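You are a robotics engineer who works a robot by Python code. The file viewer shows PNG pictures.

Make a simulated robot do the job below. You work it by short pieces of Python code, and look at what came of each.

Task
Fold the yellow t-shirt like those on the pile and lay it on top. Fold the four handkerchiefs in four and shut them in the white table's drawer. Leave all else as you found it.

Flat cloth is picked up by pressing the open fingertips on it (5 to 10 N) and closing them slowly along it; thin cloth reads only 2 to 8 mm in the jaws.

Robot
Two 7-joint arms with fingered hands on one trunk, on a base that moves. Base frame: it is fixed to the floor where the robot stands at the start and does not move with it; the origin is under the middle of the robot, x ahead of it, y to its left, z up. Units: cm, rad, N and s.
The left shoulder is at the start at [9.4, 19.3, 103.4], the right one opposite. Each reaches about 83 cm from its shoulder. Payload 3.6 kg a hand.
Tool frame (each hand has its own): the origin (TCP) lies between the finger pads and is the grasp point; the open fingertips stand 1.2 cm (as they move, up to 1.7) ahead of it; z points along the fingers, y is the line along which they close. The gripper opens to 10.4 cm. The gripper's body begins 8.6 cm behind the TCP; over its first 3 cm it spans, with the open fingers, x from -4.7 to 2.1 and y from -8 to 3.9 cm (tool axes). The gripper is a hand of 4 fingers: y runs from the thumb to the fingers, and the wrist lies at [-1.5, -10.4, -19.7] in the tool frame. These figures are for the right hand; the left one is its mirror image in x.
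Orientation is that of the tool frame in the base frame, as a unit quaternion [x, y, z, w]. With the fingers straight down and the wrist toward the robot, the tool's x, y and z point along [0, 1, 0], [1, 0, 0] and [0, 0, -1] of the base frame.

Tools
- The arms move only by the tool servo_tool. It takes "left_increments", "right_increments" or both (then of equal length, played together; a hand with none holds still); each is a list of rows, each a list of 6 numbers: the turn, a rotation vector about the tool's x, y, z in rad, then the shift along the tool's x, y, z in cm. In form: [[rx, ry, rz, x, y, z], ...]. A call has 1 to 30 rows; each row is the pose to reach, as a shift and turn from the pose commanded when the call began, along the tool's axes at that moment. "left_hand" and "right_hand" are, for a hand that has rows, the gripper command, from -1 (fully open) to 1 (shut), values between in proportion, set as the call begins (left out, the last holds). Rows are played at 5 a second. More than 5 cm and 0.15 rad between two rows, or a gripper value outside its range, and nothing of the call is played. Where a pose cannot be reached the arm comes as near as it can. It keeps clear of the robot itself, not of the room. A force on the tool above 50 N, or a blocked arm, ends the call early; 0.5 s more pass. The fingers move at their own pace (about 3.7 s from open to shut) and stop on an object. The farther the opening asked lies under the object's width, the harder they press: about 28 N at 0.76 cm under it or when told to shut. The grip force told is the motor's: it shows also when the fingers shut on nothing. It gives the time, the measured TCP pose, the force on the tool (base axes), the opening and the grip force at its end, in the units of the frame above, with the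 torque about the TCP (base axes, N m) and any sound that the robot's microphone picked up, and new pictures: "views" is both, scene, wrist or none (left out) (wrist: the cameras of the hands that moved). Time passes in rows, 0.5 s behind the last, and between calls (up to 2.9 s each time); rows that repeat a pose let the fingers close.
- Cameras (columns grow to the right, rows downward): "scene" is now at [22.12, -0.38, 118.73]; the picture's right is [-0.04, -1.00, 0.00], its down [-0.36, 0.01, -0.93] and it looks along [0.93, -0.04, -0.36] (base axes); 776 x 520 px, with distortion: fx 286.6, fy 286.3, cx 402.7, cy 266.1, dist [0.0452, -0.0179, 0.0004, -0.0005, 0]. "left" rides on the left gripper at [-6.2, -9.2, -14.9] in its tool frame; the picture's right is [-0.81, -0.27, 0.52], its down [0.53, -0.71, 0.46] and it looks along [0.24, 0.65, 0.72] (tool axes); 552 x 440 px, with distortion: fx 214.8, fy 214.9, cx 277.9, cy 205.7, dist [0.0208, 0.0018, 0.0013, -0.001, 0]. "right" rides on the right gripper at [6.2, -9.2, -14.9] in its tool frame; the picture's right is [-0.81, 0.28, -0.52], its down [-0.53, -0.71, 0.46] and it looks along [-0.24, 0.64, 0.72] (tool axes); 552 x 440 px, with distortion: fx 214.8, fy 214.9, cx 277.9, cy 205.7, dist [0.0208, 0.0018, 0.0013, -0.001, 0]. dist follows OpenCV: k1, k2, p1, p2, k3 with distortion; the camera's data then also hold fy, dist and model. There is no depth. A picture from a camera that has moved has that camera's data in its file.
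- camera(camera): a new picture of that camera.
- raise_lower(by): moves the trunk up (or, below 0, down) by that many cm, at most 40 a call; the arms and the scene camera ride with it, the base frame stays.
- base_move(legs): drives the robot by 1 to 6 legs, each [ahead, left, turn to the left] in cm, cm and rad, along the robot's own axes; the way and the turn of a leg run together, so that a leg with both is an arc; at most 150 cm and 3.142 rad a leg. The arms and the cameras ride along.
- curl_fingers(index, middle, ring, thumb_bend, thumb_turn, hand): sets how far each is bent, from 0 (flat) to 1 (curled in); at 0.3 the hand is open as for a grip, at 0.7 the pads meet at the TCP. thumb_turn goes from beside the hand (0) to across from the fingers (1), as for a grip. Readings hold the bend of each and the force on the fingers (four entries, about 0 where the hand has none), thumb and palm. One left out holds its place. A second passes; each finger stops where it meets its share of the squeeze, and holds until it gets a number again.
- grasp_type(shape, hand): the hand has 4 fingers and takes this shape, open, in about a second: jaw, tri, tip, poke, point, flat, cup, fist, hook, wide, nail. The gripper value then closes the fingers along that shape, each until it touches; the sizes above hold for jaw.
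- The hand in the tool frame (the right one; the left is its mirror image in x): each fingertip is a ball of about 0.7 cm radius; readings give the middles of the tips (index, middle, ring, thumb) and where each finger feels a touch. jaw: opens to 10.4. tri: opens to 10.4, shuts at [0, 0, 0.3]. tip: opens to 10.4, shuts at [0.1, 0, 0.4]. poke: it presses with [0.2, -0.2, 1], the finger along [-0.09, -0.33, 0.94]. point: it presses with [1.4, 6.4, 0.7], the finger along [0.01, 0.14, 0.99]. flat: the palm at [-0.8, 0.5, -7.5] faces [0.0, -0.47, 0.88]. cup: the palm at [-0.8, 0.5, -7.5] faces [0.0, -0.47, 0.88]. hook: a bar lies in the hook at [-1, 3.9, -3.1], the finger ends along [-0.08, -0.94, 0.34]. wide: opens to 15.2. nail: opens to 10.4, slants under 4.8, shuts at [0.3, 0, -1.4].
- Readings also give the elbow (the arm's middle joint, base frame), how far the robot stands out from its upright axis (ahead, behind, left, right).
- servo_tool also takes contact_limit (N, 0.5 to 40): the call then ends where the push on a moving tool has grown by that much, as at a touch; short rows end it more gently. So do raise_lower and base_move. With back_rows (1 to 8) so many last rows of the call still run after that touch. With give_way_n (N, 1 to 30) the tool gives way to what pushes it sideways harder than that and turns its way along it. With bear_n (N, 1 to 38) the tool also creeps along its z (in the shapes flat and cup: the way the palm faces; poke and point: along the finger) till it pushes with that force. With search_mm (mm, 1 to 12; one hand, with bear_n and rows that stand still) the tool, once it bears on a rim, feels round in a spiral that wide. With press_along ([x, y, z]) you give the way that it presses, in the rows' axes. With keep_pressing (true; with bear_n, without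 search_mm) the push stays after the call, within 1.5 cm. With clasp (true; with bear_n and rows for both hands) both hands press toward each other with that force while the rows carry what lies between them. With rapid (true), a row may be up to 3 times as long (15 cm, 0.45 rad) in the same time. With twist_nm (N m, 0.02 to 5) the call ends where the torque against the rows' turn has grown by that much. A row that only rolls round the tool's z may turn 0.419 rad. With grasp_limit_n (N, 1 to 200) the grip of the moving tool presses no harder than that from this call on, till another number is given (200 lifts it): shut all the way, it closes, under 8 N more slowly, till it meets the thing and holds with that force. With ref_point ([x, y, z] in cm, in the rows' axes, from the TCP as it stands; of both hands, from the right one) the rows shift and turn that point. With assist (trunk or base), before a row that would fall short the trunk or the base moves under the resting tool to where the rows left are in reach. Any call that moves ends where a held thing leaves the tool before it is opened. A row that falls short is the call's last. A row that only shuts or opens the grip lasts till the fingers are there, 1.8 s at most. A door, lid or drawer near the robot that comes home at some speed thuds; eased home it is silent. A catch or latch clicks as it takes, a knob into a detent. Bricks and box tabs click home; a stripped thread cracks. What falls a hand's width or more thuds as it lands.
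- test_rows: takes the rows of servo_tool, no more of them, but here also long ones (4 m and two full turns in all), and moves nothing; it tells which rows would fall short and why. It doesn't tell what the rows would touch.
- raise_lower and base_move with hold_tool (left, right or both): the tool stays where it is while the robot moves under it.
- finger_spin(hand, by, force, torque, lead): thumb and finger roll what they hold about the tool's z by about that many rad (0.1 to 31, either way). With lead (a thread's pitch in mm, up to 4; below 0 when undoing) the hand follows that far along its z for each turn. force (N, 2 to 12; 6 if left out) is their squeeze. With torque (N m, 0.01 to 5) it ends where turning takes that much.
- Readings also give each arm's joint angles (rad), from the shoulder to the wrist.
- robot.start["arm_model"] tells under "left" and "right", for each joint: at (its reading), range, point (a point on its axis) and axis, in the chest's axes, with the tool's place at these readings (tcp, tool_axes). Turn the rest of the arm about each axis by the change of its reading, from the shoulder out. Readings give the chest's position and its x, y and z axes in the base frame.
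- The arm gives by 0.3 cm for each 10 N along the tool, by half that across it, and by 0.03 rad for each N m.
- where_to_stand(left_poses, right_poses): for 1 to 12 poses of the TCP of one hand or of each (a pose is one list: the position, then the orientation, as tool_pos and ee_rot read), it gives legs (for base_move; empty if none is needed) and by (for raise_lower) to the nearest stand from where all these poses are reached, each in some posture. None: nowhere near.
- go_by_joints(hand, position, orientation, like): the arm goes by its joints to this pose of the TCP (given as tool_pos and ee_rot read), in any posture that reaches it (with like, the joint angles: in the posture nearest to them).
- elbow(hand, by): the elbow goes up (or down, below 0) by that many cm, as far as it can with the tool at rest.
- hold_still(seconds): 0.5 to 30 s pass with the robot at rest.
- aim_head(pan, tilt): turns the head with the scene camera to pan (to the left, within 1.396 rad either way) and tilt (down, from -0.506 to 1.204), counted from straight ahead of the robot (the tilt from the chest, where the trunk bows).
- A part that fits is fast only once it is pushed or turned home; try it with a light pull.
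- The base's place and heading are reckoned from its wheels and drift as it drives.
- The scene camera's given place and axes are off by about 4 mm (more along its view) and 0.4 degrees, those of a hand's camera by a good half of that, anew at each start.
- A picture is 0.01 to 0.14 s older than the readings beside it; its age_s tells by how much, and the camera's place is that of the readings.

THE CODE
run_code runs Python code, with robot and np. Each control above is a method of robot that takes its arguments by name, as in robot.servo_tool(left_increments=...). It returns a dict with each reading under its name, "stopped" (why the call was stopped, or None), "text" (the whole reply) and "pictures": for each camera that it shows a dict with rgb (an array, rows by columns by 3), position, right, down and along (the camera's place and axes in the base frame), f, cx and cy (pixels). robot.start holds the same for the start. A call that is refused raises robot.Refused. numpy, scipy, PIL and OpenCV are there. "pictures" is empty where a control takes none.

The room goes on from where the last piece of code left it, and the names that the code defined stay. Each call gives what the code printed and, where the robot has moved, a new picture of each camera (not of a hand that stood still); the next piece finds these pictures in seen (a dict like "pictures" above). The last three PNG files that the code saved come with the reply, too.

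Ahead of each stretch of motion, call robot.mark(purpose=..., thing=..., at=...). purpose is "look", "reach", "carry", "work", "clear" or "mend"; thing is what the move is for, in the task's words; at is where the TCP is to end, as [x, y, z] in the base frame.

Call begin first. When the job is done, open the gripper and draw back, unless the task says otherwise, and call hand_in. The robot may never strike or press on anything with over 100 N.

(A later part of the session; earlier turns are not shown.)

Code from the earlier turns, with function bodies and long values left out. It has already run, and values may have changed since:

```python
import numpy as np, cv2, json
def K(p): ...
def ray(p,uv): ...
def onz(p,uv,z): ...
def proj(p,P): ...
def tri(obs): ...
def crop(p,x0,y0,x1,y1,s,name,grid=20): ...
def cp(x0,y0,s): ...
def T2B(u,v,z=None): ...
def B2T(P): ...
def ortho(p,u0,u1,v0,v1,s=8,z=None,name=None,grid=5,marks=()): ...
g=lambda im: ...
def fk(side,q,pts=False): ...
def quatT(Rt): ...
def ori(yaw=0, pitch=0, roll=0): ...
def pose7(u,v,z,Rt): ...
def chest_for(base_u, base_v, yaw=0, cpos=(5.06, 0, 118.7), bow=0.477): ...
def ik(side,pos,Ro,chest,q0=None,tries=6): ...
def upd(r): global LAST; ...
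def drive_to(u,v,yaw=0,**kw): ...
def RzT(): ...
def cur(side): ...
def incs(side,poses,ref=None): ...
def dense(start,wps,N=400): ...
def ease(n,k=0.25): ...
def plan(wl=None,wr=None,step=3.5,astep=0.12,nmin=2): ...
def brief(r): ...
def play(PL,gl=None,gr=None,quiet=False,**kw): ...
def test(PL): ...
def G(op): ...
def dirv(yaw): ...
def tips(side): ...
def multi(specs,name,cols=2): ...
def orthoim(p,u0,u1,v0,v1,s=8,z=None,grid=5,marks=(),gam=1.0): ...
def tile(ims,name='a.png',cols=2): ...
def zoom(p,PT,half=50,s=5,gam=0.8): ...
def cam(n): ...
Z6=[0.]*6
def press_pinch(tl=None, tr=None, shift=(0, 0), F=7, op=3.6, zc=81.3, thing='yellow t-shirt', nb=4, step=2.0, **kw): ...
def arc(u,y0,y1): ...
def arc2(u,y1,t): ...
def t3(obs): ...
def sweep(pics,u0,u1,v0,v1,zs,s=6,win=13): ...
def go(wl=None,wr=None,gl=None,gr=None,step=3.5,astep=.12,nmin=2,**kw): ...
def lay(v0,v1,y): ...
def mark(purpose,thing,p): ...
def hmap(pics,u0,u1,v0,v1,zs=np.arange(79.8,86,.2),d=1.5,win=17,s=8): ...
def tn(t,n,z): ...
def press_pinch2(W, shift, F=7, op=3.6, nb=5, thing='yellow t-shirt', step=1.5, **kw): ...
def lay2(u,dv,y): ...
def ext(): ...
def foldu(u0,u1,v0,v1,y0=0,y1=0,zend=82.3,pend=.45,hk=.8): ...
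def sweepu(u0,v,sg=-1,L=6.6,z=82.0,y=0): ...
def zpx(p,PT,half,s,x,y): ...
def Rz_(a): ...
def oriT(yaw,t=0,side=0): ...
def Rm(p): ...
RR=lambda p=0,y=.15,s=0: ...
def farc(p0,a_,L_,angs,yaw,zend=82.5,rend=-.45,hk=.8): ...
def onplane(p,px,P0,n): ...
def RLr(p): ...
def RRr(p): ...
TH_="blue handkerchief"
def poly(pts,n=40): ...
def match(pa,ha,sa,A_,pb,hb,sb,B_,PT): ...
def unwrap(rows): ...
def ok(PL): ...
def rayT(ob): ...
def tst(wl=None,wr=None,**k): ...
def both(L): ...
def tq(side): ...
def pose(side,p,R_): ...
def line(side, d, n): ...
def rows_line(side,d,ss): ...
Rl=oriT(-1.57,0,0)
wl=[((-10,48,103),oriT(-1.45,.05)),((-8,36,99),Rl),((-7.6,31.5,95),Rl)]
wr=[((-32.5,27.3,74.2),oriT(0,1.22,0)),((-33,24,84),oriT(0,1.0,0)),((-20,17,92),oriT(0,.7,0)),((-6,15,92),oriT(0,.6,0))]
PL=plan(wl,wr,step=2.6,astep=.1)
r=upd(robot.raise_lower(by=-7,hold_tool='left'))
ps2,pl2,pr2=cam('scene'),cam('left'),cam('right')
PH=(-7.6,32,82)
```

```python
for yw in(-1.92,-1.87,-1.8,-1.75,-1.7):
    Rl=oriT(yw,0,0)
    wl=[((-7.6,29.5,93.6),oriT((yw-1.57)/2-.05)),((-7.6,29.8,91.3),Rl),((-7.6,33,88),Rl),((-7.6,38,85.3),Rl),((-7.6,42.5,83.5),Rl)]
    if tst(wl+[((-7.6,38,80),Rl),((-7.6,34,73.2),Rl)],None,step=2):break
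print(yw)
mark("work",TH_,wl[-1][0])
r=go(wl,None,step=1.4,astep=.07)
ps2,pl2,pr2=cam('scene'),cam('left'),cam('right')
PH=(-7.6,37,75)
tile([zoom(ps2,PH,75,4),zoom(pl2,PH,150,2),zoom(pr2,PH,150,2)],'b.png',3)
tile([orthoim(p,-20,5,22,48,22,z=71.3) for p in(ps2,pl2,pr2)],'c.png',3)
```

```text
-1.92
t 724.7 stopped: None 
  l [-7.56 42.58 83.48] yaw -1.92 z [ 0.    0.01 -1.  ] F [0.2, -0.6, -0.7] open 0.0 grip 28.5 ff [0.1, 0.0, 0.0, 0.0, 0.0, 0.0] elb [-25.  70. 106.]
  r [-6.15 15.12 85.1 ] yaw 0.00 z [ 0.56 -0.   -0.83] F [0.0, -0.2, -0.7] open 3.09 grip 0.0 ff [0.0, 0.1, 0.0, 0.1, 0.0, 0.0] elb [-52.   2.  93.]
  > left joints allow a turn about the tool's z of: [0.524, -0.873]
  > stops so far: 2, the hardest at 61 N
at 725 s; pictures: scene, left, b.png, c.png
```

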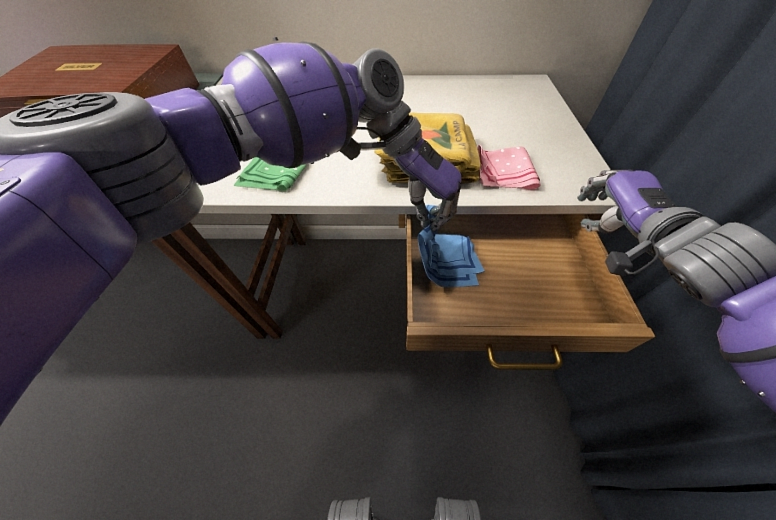

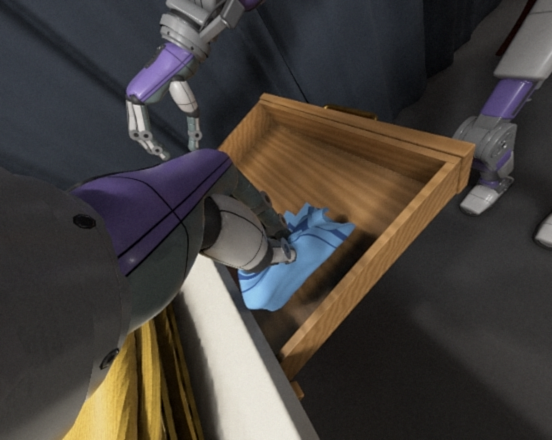

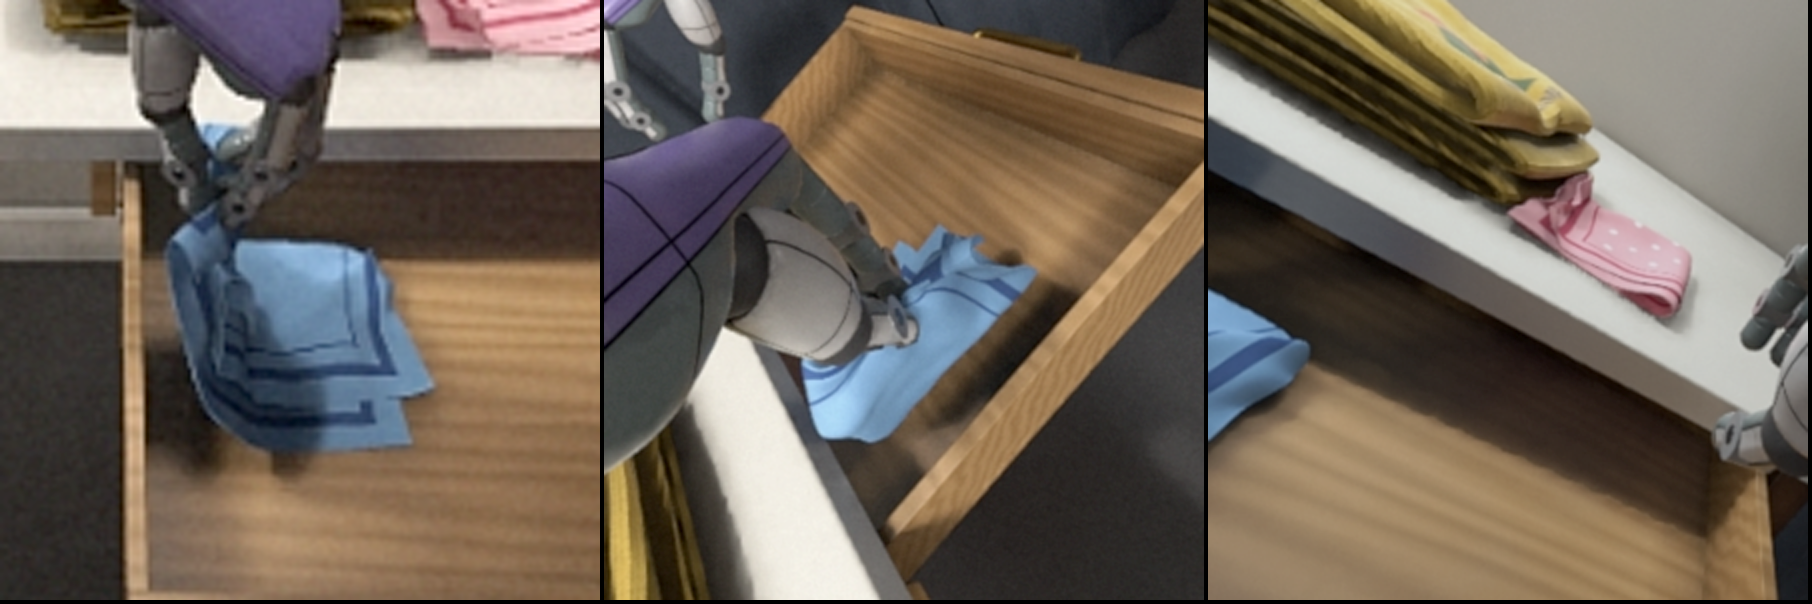

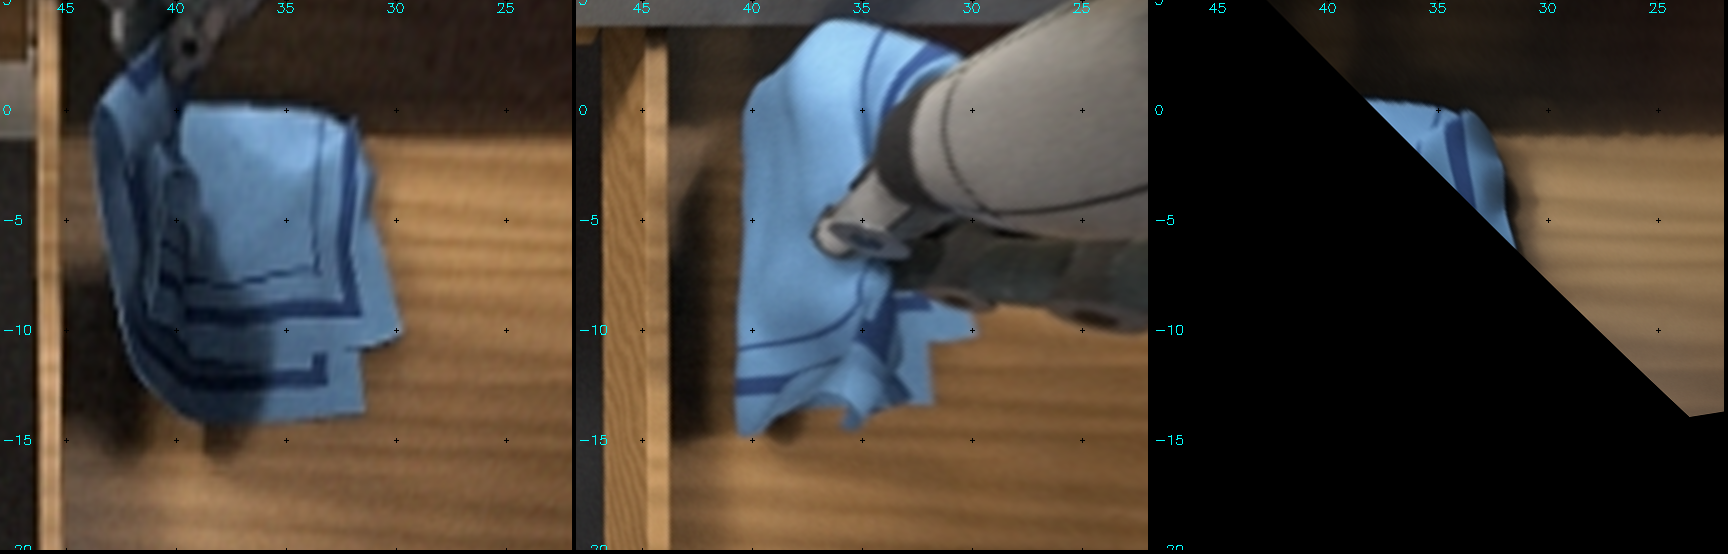

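```python
wl=[((-7.5,40,81),oriT(-1.85)),((-7.3,37.3,77.5),oriT(-1.72)),((-7.0,35.4,73.6),oriT(-1.62,-.05))]
mark("work",TH_,wl[-1][0])
r=go(wl,None,step=1.3,astep=.07)
ps2,pl2,pr2=cam('scene'),cam('left'),cam('right')
PH=(-7,36,72)
tile([zoom(ps2,PH,50,6),zoom(pl2,PH,150,2),zoom(pr2,PH,100,3)],'b.png',3)
tile([orthoim(p,-20,5,22,48,22,z=71.8) for p in(ps2,pl2,pr2)],'c.png',3)
```

```text
t 727.8 stopped: None 
  l [-7.03 35.33 73.62] yaw -1.62 z [ 0.    0.05 -1.  ] F [0.5, -0.6, 0.2] open 0.0 grip 28.0 ff [0.0, 0.1, 0.0, 0.0, 0.0, 0.0] elb [-26.  63. 102.]
  r [-6.15 15.12 85.11] yaw 0.00 z [ 0.56 -0.   -0.83] F [-0.1, -0.4, -0.7] open 3.09 grip 0.0 ff [0.0, 0.0, 0.0, 0.0, 0.0, 0.0] elb [-52.   2.  93.]
  > left joints allow a turn about the tool's z of: [0.175, -0.349]
  > stops so far: 2, the hardest at 61 N
at 728 s; pictures: scene, left, b.png, c.png
```

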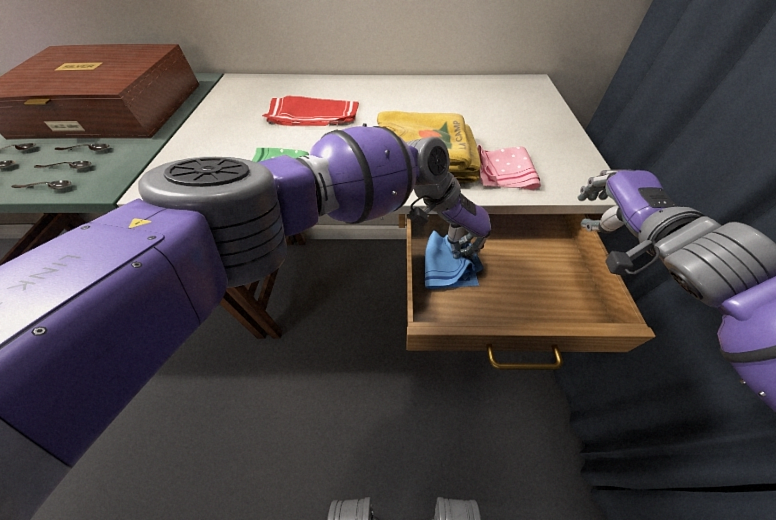

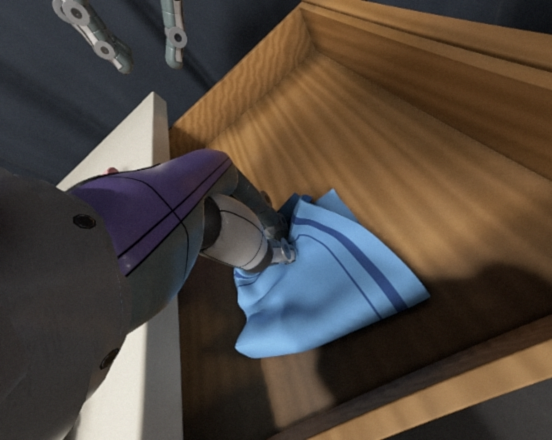

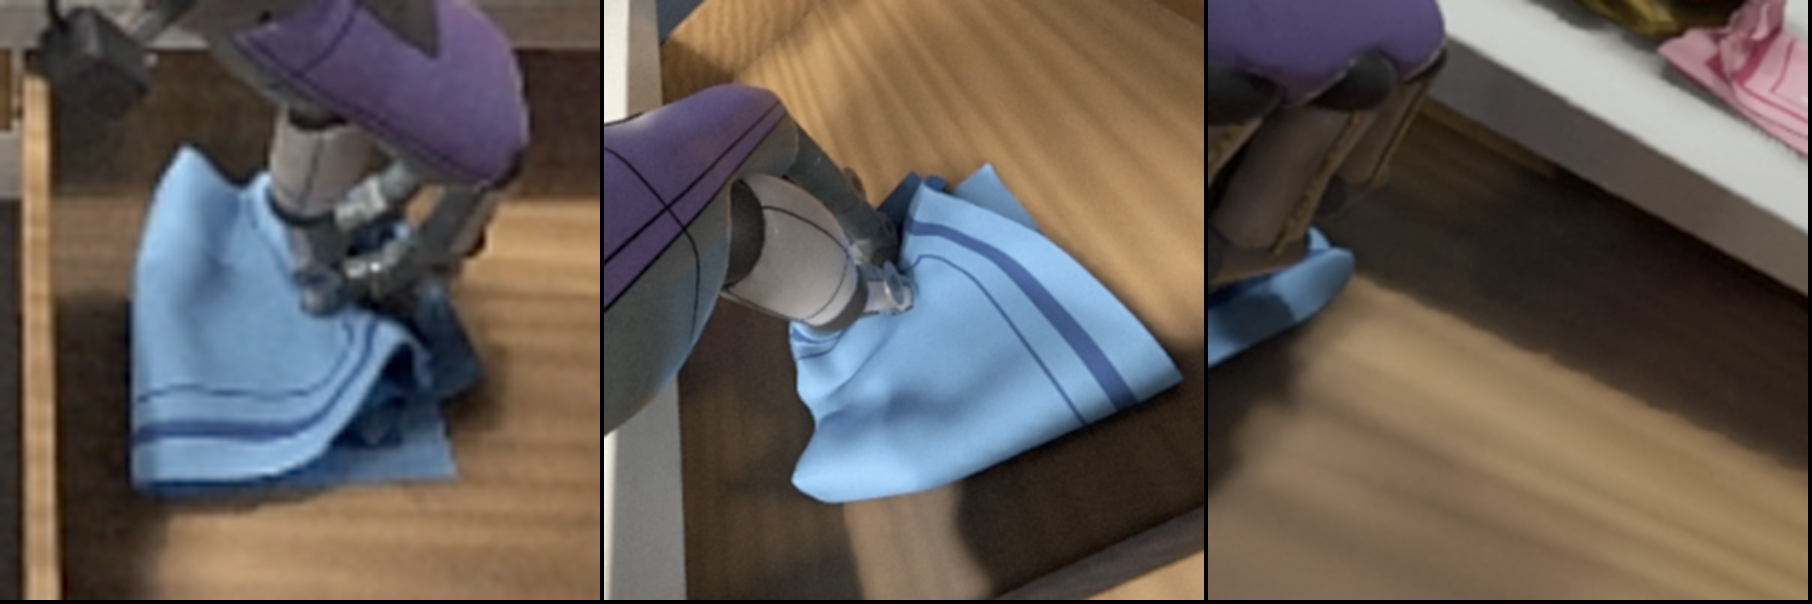

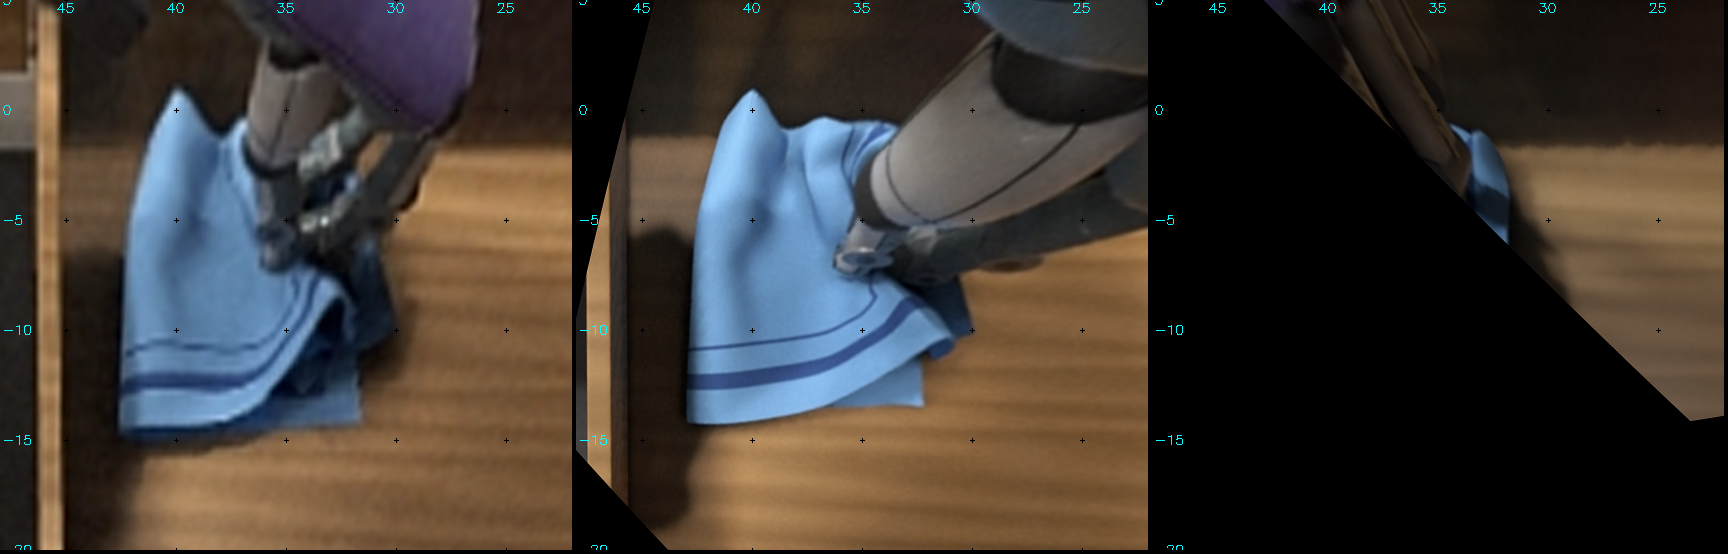

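```python
mark("clear",TH_,(-8,36,84))
r=upd(robot.servo_tool(left_increments=[[0,0,0,0,1.6*min(1,(i+1)/6),0] for i in range(7)],left_hand=G(3.6)));brief(r)
p0=cur('left')[0]
r=go([(p0+[-.3,0,3],oriT(-1.62)),((-9,36,84),oriT(-1.5))],None,step=1.8)
ps2,pl2,pr2=cam('scene'),cam('left'),cam('right')
tile([zoom(ps2,PH,50,6),zoom(pl2,PH,100,3),zoom(pr2,PH,100,3)],'b.png',3)
tile([orthoim(p,-20,5,22,48,22,z=72) for p in(ps2,pl2,pr2)],'c.png',3)
```

```text
t 729.2 stopped: None 
  l [-7.04 33.79 73.56] yaw -1.62 z [ 0.    0.05 -1.  ] F [0.3, -0.4, -0.8] open 3.66 grip 0.0 ff [0.0, 0.1, 0.0, 0.0, 0.1, 0.0] elb [-26.  62. 102.]
  r [-6.15 15.1  85.1 ] yaw 0.00 z [ 0.56 -0.   -0.83] F [-0.2, -0.4, -0.7] open 3.09 grip 0.1 ff [0.0, 0.0, 0.1, 0.1, 0.0, 0.0] elb [-52.   2.  93.]
  > left joints allow a turn about the tool's z of: [0.175, -0.349]
  > stops so far: 2, the hardest at 61 N
t 731.4 stopped: None 
  l [-9.01 36.02 84.03] yaw -1.50 z [ 0.  0. -1.] F [0.5, -0.4, -0.7] open 3.66 grip 0.0 ff [0.1, 0.1, 0.1, 0.0, 0.0, 0.0] elb [-25.  70. 109.]
  r [-6.15 15.11 85.09] yaw 0.00 z [ 0.56 -0.   -0.83] F [-0.4, -0.3, -0.7] open 3.09 grip 0.0 ff [0.1, 0.0, 0.0, 0.0, 0.0, 0.1] elb [-52.   2.  93.]
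  > left joints allow a turn about the tool's z of: [0.698, -0.349]
  > stops so far: 2, the hardest at 61 N
at 731 s; pictures: scene, left, b.png, c.png
```

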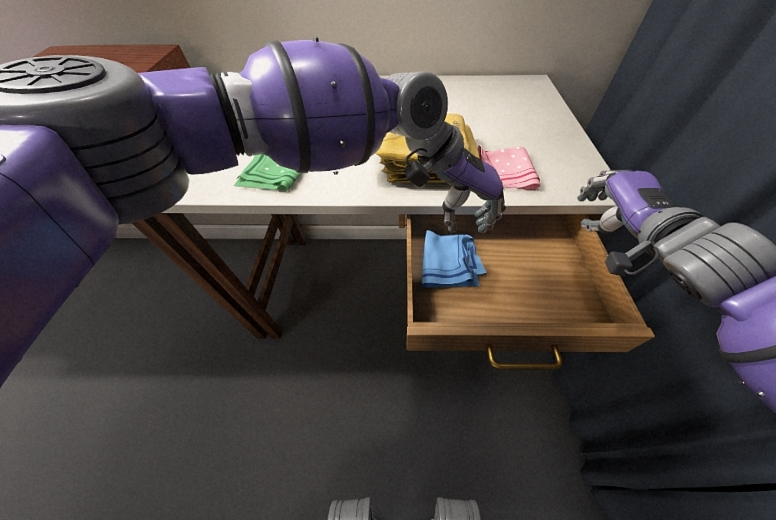

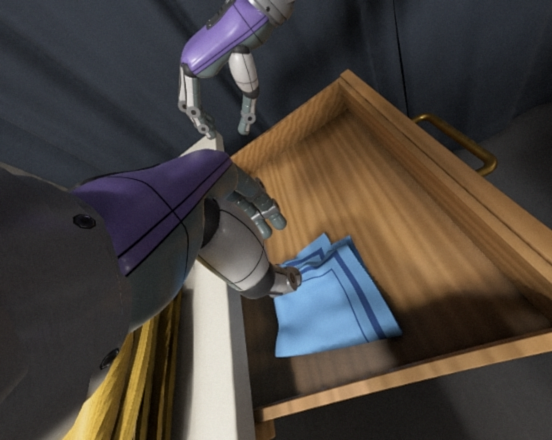

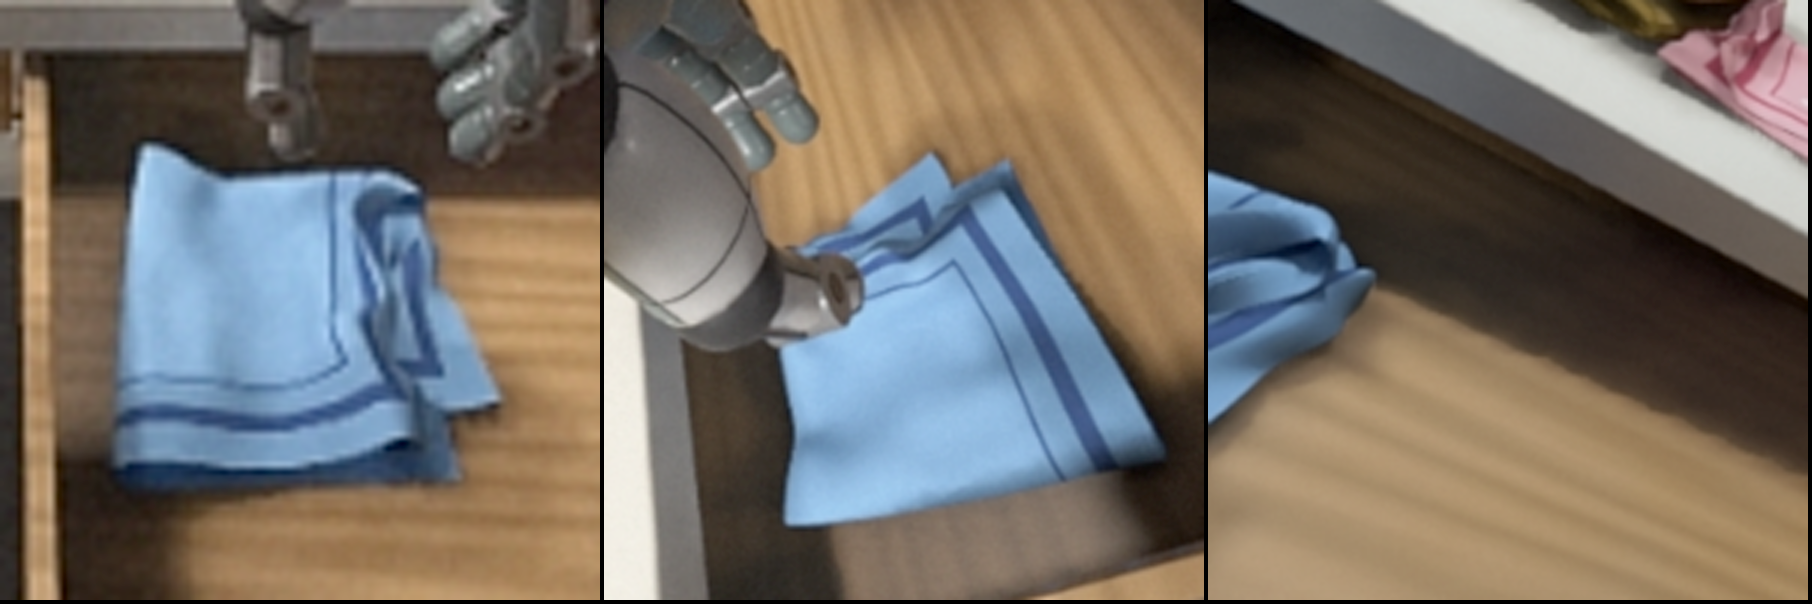

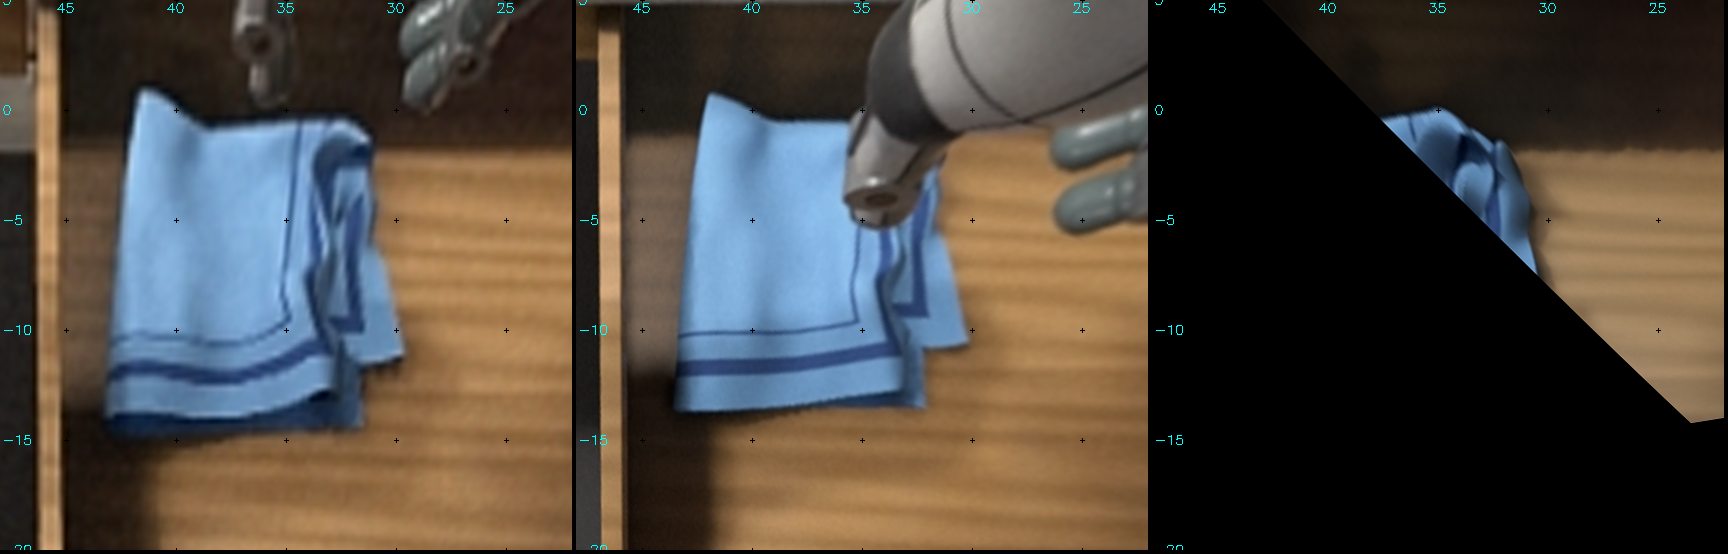

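```python
Rl=oriT(-1.57,0,.35)
print(Rl[:,2])
wl=[((-8,37.3,78),Rl),((-7.2,37.6,73.6),Rl)]
print(tst(wl+[((-7.2,37.6,72.6),Rl),((-2.7,37.6,72.6),Rl)],None,step=1.5))
mark("reach",TH_,(-7.2,37.6,72.8))
r=go(wl,None,gl=G(2.6),step=1.8,astep=.08,quiet=True)
r=upd(robot.servo_tool(left_increments=[Z6]*4,bear_n=2.5,press_along=[float(x) for x in Rl.T@[0,0,-1]]));brief(r)
print(tips('left').round(1))
```

```text
[ 0.34  0.   -0.94]
True
t 735.3 stopped: None 
  l [-7.18 37.58 73.13] yaw -1.57 z [ 0.34 -0.   -0.94] F [0.5, -0.4, -0.3] open 2.55 grip 0.1 ff [0.0, 0.0, 0.1, 0.0, 0.1, 0.1] elb [-25.  71. 104.]
  r [-6.15 15.11 85.1 ] yaw 0.00 z [ 0.56 -0.   -0.83] F [-0.1, -0.3, -0.8] open 3.09 grip 0.1 ff [0.0, 0.1, 0.0, 0.0, 0.0, 0.1] elb [-52.   2.  93.]
  > left joints allow a turn about the tool's z of: [0.0, 0.0]
  > stops so far: 2, the hardest at 61 N
[[-7.6 35.5 72.6]
 [-6.  35.6 73.1]
 [-4.6 35.5 74. ]
 [-7.1 39.5 72.9]]
at 735 s; pictures: scene, left
```

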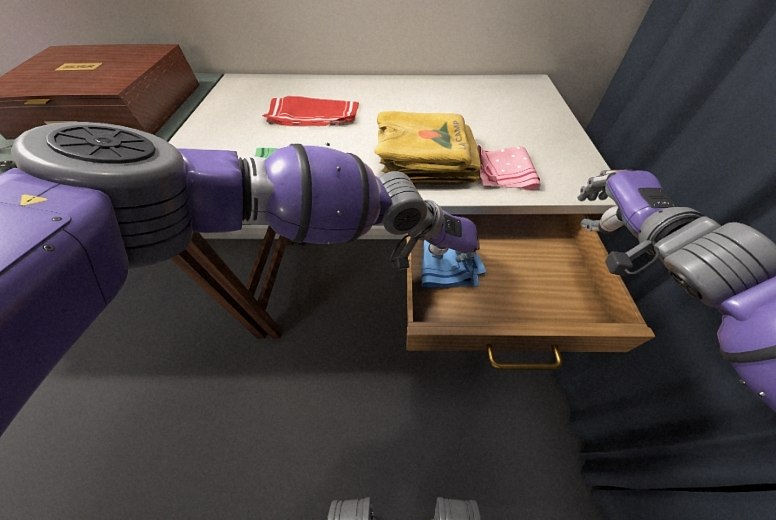

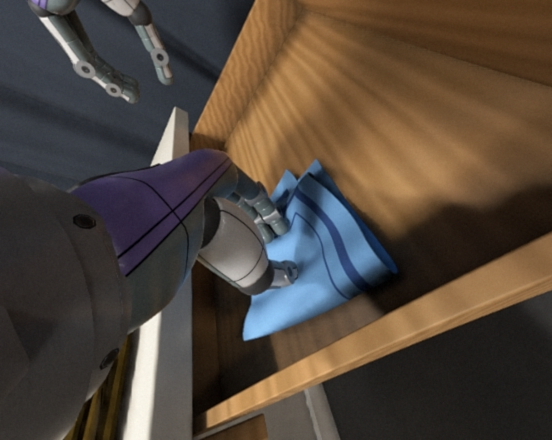

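```python
pa=[float(x) for x in cur('left')[1].T@[0,0,-1]]
r=upd(robot.servo_tool(left_increments=[Z6]*4,bear_n=3,press_along=pa));brief(r)
if r['left_wrist_force'][2]>1:
    mark("work",TH_,(-2.7,37.6,72.7))
    r=upd(robot.servo_tool(left_increments=line('left',[4.5,0,0],9),bear_n=3,press_along=pa));brief(r)
    p0=cur('left')[0]
    mark("clear",TH_,(-14,50,88))
    r=go([(p0+[-.8,0,2.5],Rl),((-8,41,81),oriT(-1.4,0,.2)),((-14,50,88),oriT(-1.2,.1,0))],None,step=2.2)
    ps2,pl2,pr2=cam('scene'),cam('left'),cam('right')
    PH=(-4,36,72)
    tile([zoom(ps2,PH,50,6),zoom(pl2,PH,100,3),zoom(pr2,PH,100,3)],'b.png',3)
    tile([orthoim(p,-17,8,22,48,22,z=72) for p in(ps2,pl2,pr2)],'c.png',3)
```

```text
t 736.5 stopped: None 
  l [-7.17 37.52 72.73] yaw -1.57 z [ 0.34 -0.   -0.94] F [0.5, -0.5, 1.6] open 2.76 grip 0.0 ff [0.1, 0.0, 0.0, 0.0, 0.1, 0.0] elb [-25.  71. 104.]
  r [-6.16 15.1  85.1 ] yaw 0.00 z [ 0.56 -0.   -0.83] F [-0.4, -0.3, -0.6] open 3.09 grip 0.0 ff [0.1, 0.0, 0.1, 0.1, 0.1, 0.1] elb [-52.   2.  93.]
  > left joints allow a turn about the tool's z of: [0.0, 0.0]
  > stops so far: 2, the hardest at 61 N
t 738.9 stopped: None 
  l [-2.84 37.52 72.68] yaw -1.57 z [ 0.34 -0.01 -0.94] F [-1.1, -1.1, 3.9] open 2.55 grip 0.1 ff [0.0, 0.0, 0.0, 0.0, 0.0, 0.0] elb [-26.  69. 102.]
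  r [-6.19 15.11 85.13] yaw 0.00 z [ 0.56 -0.   -0.83] F [-0.3, -0.2, -0.6] open 3.09 grip 0.1 ff [0.1, 0.0, 0.0, 0.0, 0.0, 0.1] elb [-52.   2.  93.]
  > left joints allow a turn about the tool's z of: [0.698, 0.0]
  > stops so far: 2, the hardest at 61 N
t 742.2 stopped: None 
  l [-13.99  50.04  87.83] yaw -1.20 z [ 0.04 -0.09 -1.  ] F [0.4, -0.6, -0.9] open 2.64 grip 0.1 ff [0.0, 0.0, 0.1, 0.0, 0.1, 0.1] elb [-32.  86. 112.]
  r [-6.16 15.12 85.1 ] yaw 0.00 z [ 0.56 -0.   -0.83] F [-0.1, -0.2, -0.7] open 3.09 grip 0.1 ff [0.0, 0.0, 0.0, 0.0, 0.0, 0.0] elb [-52.   2.  93.]
  > left joints allow a turn about the tool's z of: [2.967, 0.0]
  > stops so far: 2, the hardest at 61 N
at 742 s; pictures: scene, left, b.png, c.png
```

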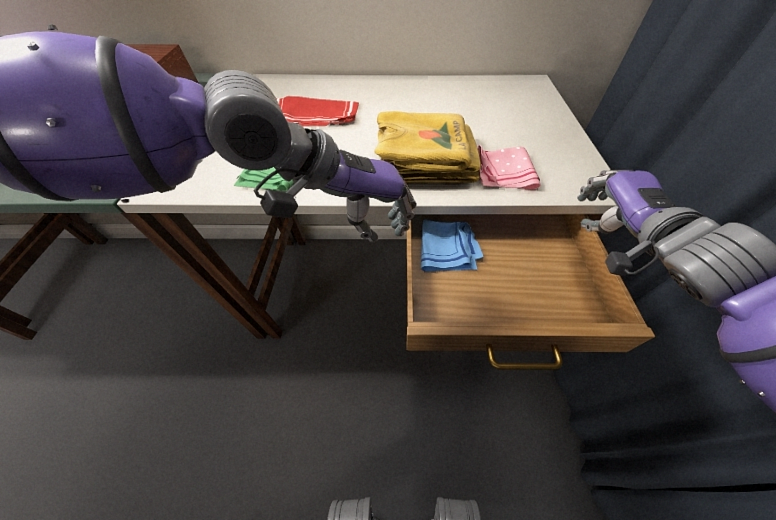

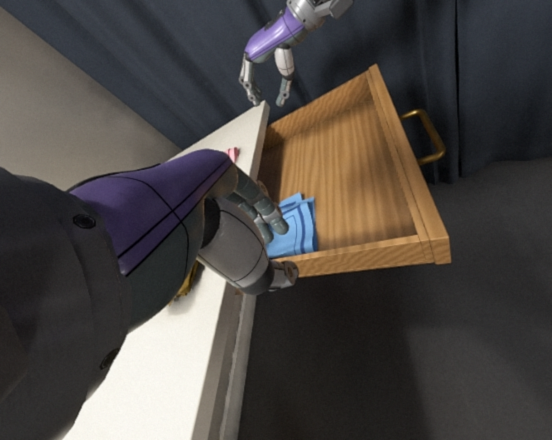

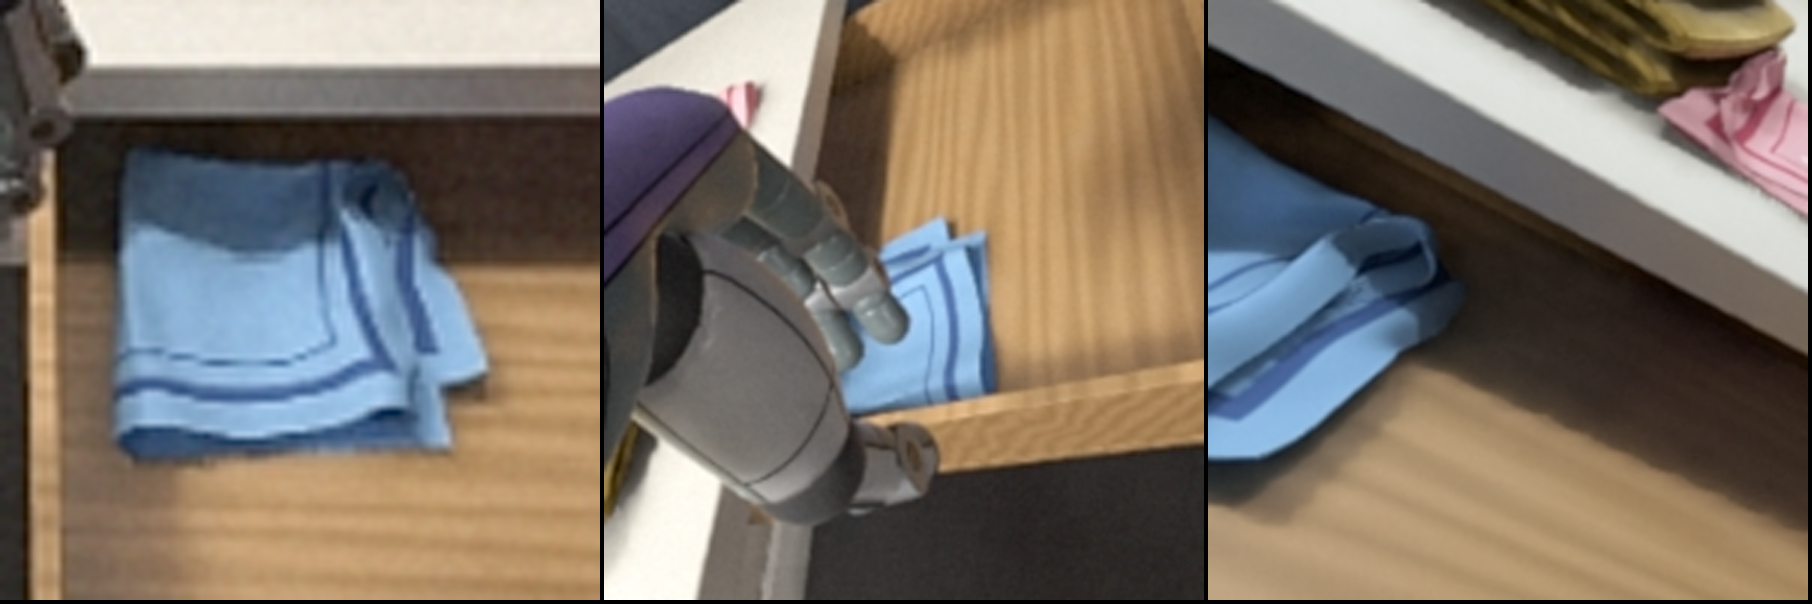

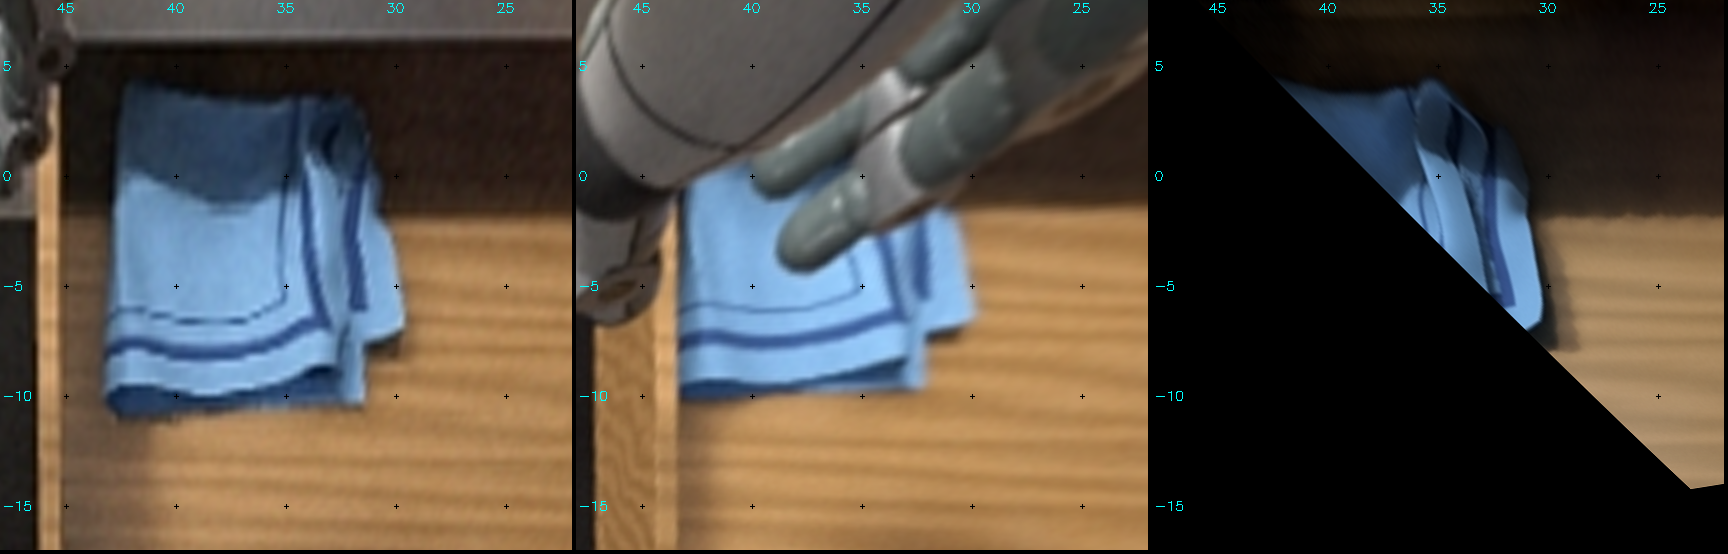

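```python
TH_="pink handkerchief"
PP=(12,23,81)
tile([zoom(ps2,PP,40,8),zoom(pr2,PP,64,5)],'b.png',2)
tile([orthoim(p,-3,25,10,36,26,z=80.6) for p in(ps2,pr2)],'c.png',2)
```

```text
at 742 s; pictures: b.png, c.png
```

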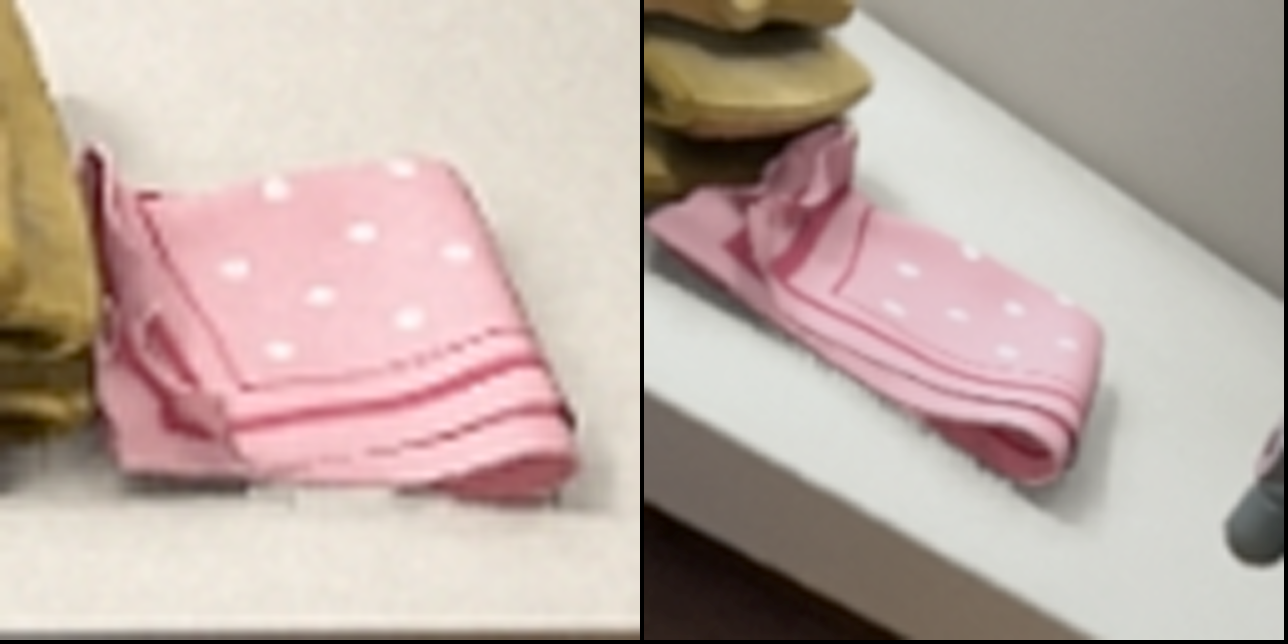

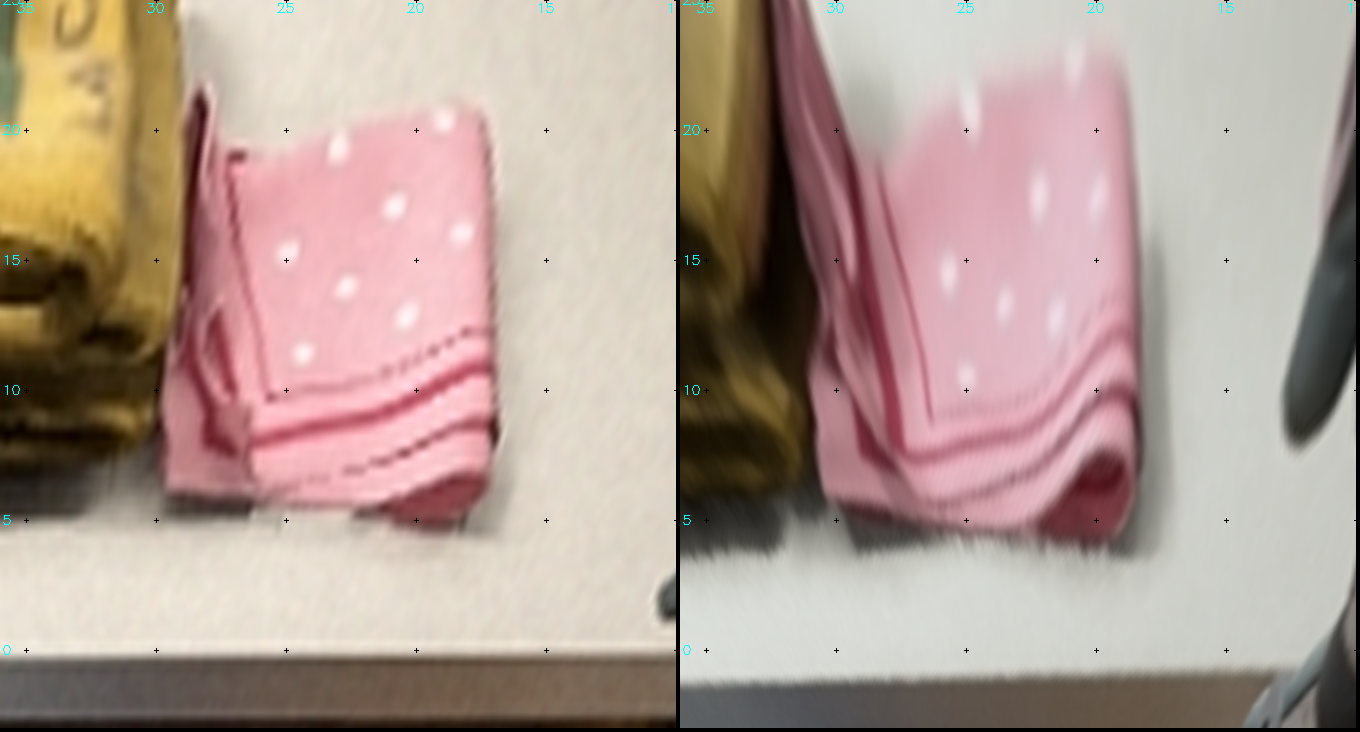

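```python
Rr=oriT(0,.45,0)
wr=[((3,19,87),oriT(0,.52,0)),((10.5,22.5,85.3),Rr),((12.3,23,82.3),Rr)]
print(tst(None,wr+[((12.3,23,81.6),Rr),((2.1,21.3,81.6),Rr)],step=2))
mark("reach",TH_,(12.3,23,81.8))
r=go(None,wr,gr=G(.3),step=2,quiet=True)
pa=[float(x) for x in cur('right')[1].T@[0,0,-1]]
r=upd(robot.servo_tool(right_increments=[Z6]*5,bear_n=3.5,press_along=pa));brief(r);print(ext())
if r['right_wrist_force'][2]>1:
    p0=cur('right')[0]
    mark("carry",TH_,(2.1,21.3,81.8))
    r=upd(robot.servo_tool(right_increments=line('right',[2.1-p0[0],21.3-p0[1],0],14),bear_n=3,press_along=pa));brief(r);print(ext())
    ps2,pl2,pr2=cam('scene'),cam('left'),cam('right')
    PP=(0,21,80)
    tile([zoom(ps2,PP,40,8),zoom(pr2,PP,106,3),zoom(pl2,PP,53,6)],'b.png',3)
```

```text
True
t 747.2 stopped: None 
  l [-14.01  49.98  87.82] yaw -1.20 z [ 0.04 -0.09 -1.  ] F [0.6, -0.6, -0.9] open 2.64 grip 0.0 ff [0.1, 0.0, 0.0, 0.0, 0.0, 0.0] elb [-32.  86. 112.]
  r [12.29 23.03 81.74] yaw 0.01 z [ 0.44 -0.   -0.9 ] F [-1.1, -0.9, 2.5] open 0.3 grip 0.0 ff [0.0, 0.0, 0.0, 0.0, 0.0, 0.0] elb [-34.  15.  92.]
  > right joints allow a turn about the tool's z of: [1.571, -0.524]
  > stops so far: 2, the hardest at 61 N
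6.9
t 750.5 stopped: None 
  l [-13.99  49.99  87.82] yaw -1.20 z [ 0.04 -0.09 -1.  ] F [0.6, -0.6, -0.9] open 2.64 grip 0.1 ff [0.0, 0.1, 0.0, 0.0, 0.1, 0.0] elb [-32.  86. 112.]
  r [ 2.09 21.3  81.83] yaw 0.00 z [ 0.44 -0.   -0.9 ] F [0.9, -0.2, 3.1] open 0.48 grip 0.1 ff [0.0, 0.1, 0.0, 0.1, 0.1, 0.0] elb [-42.   9.  90.]
  > right joints allow a turn about the tool's z of: [3.316, -3.316]
  > stops so far: 2, the hardest at 61 N
0.9
at 751 s; pictures: scene, right, b.png
```

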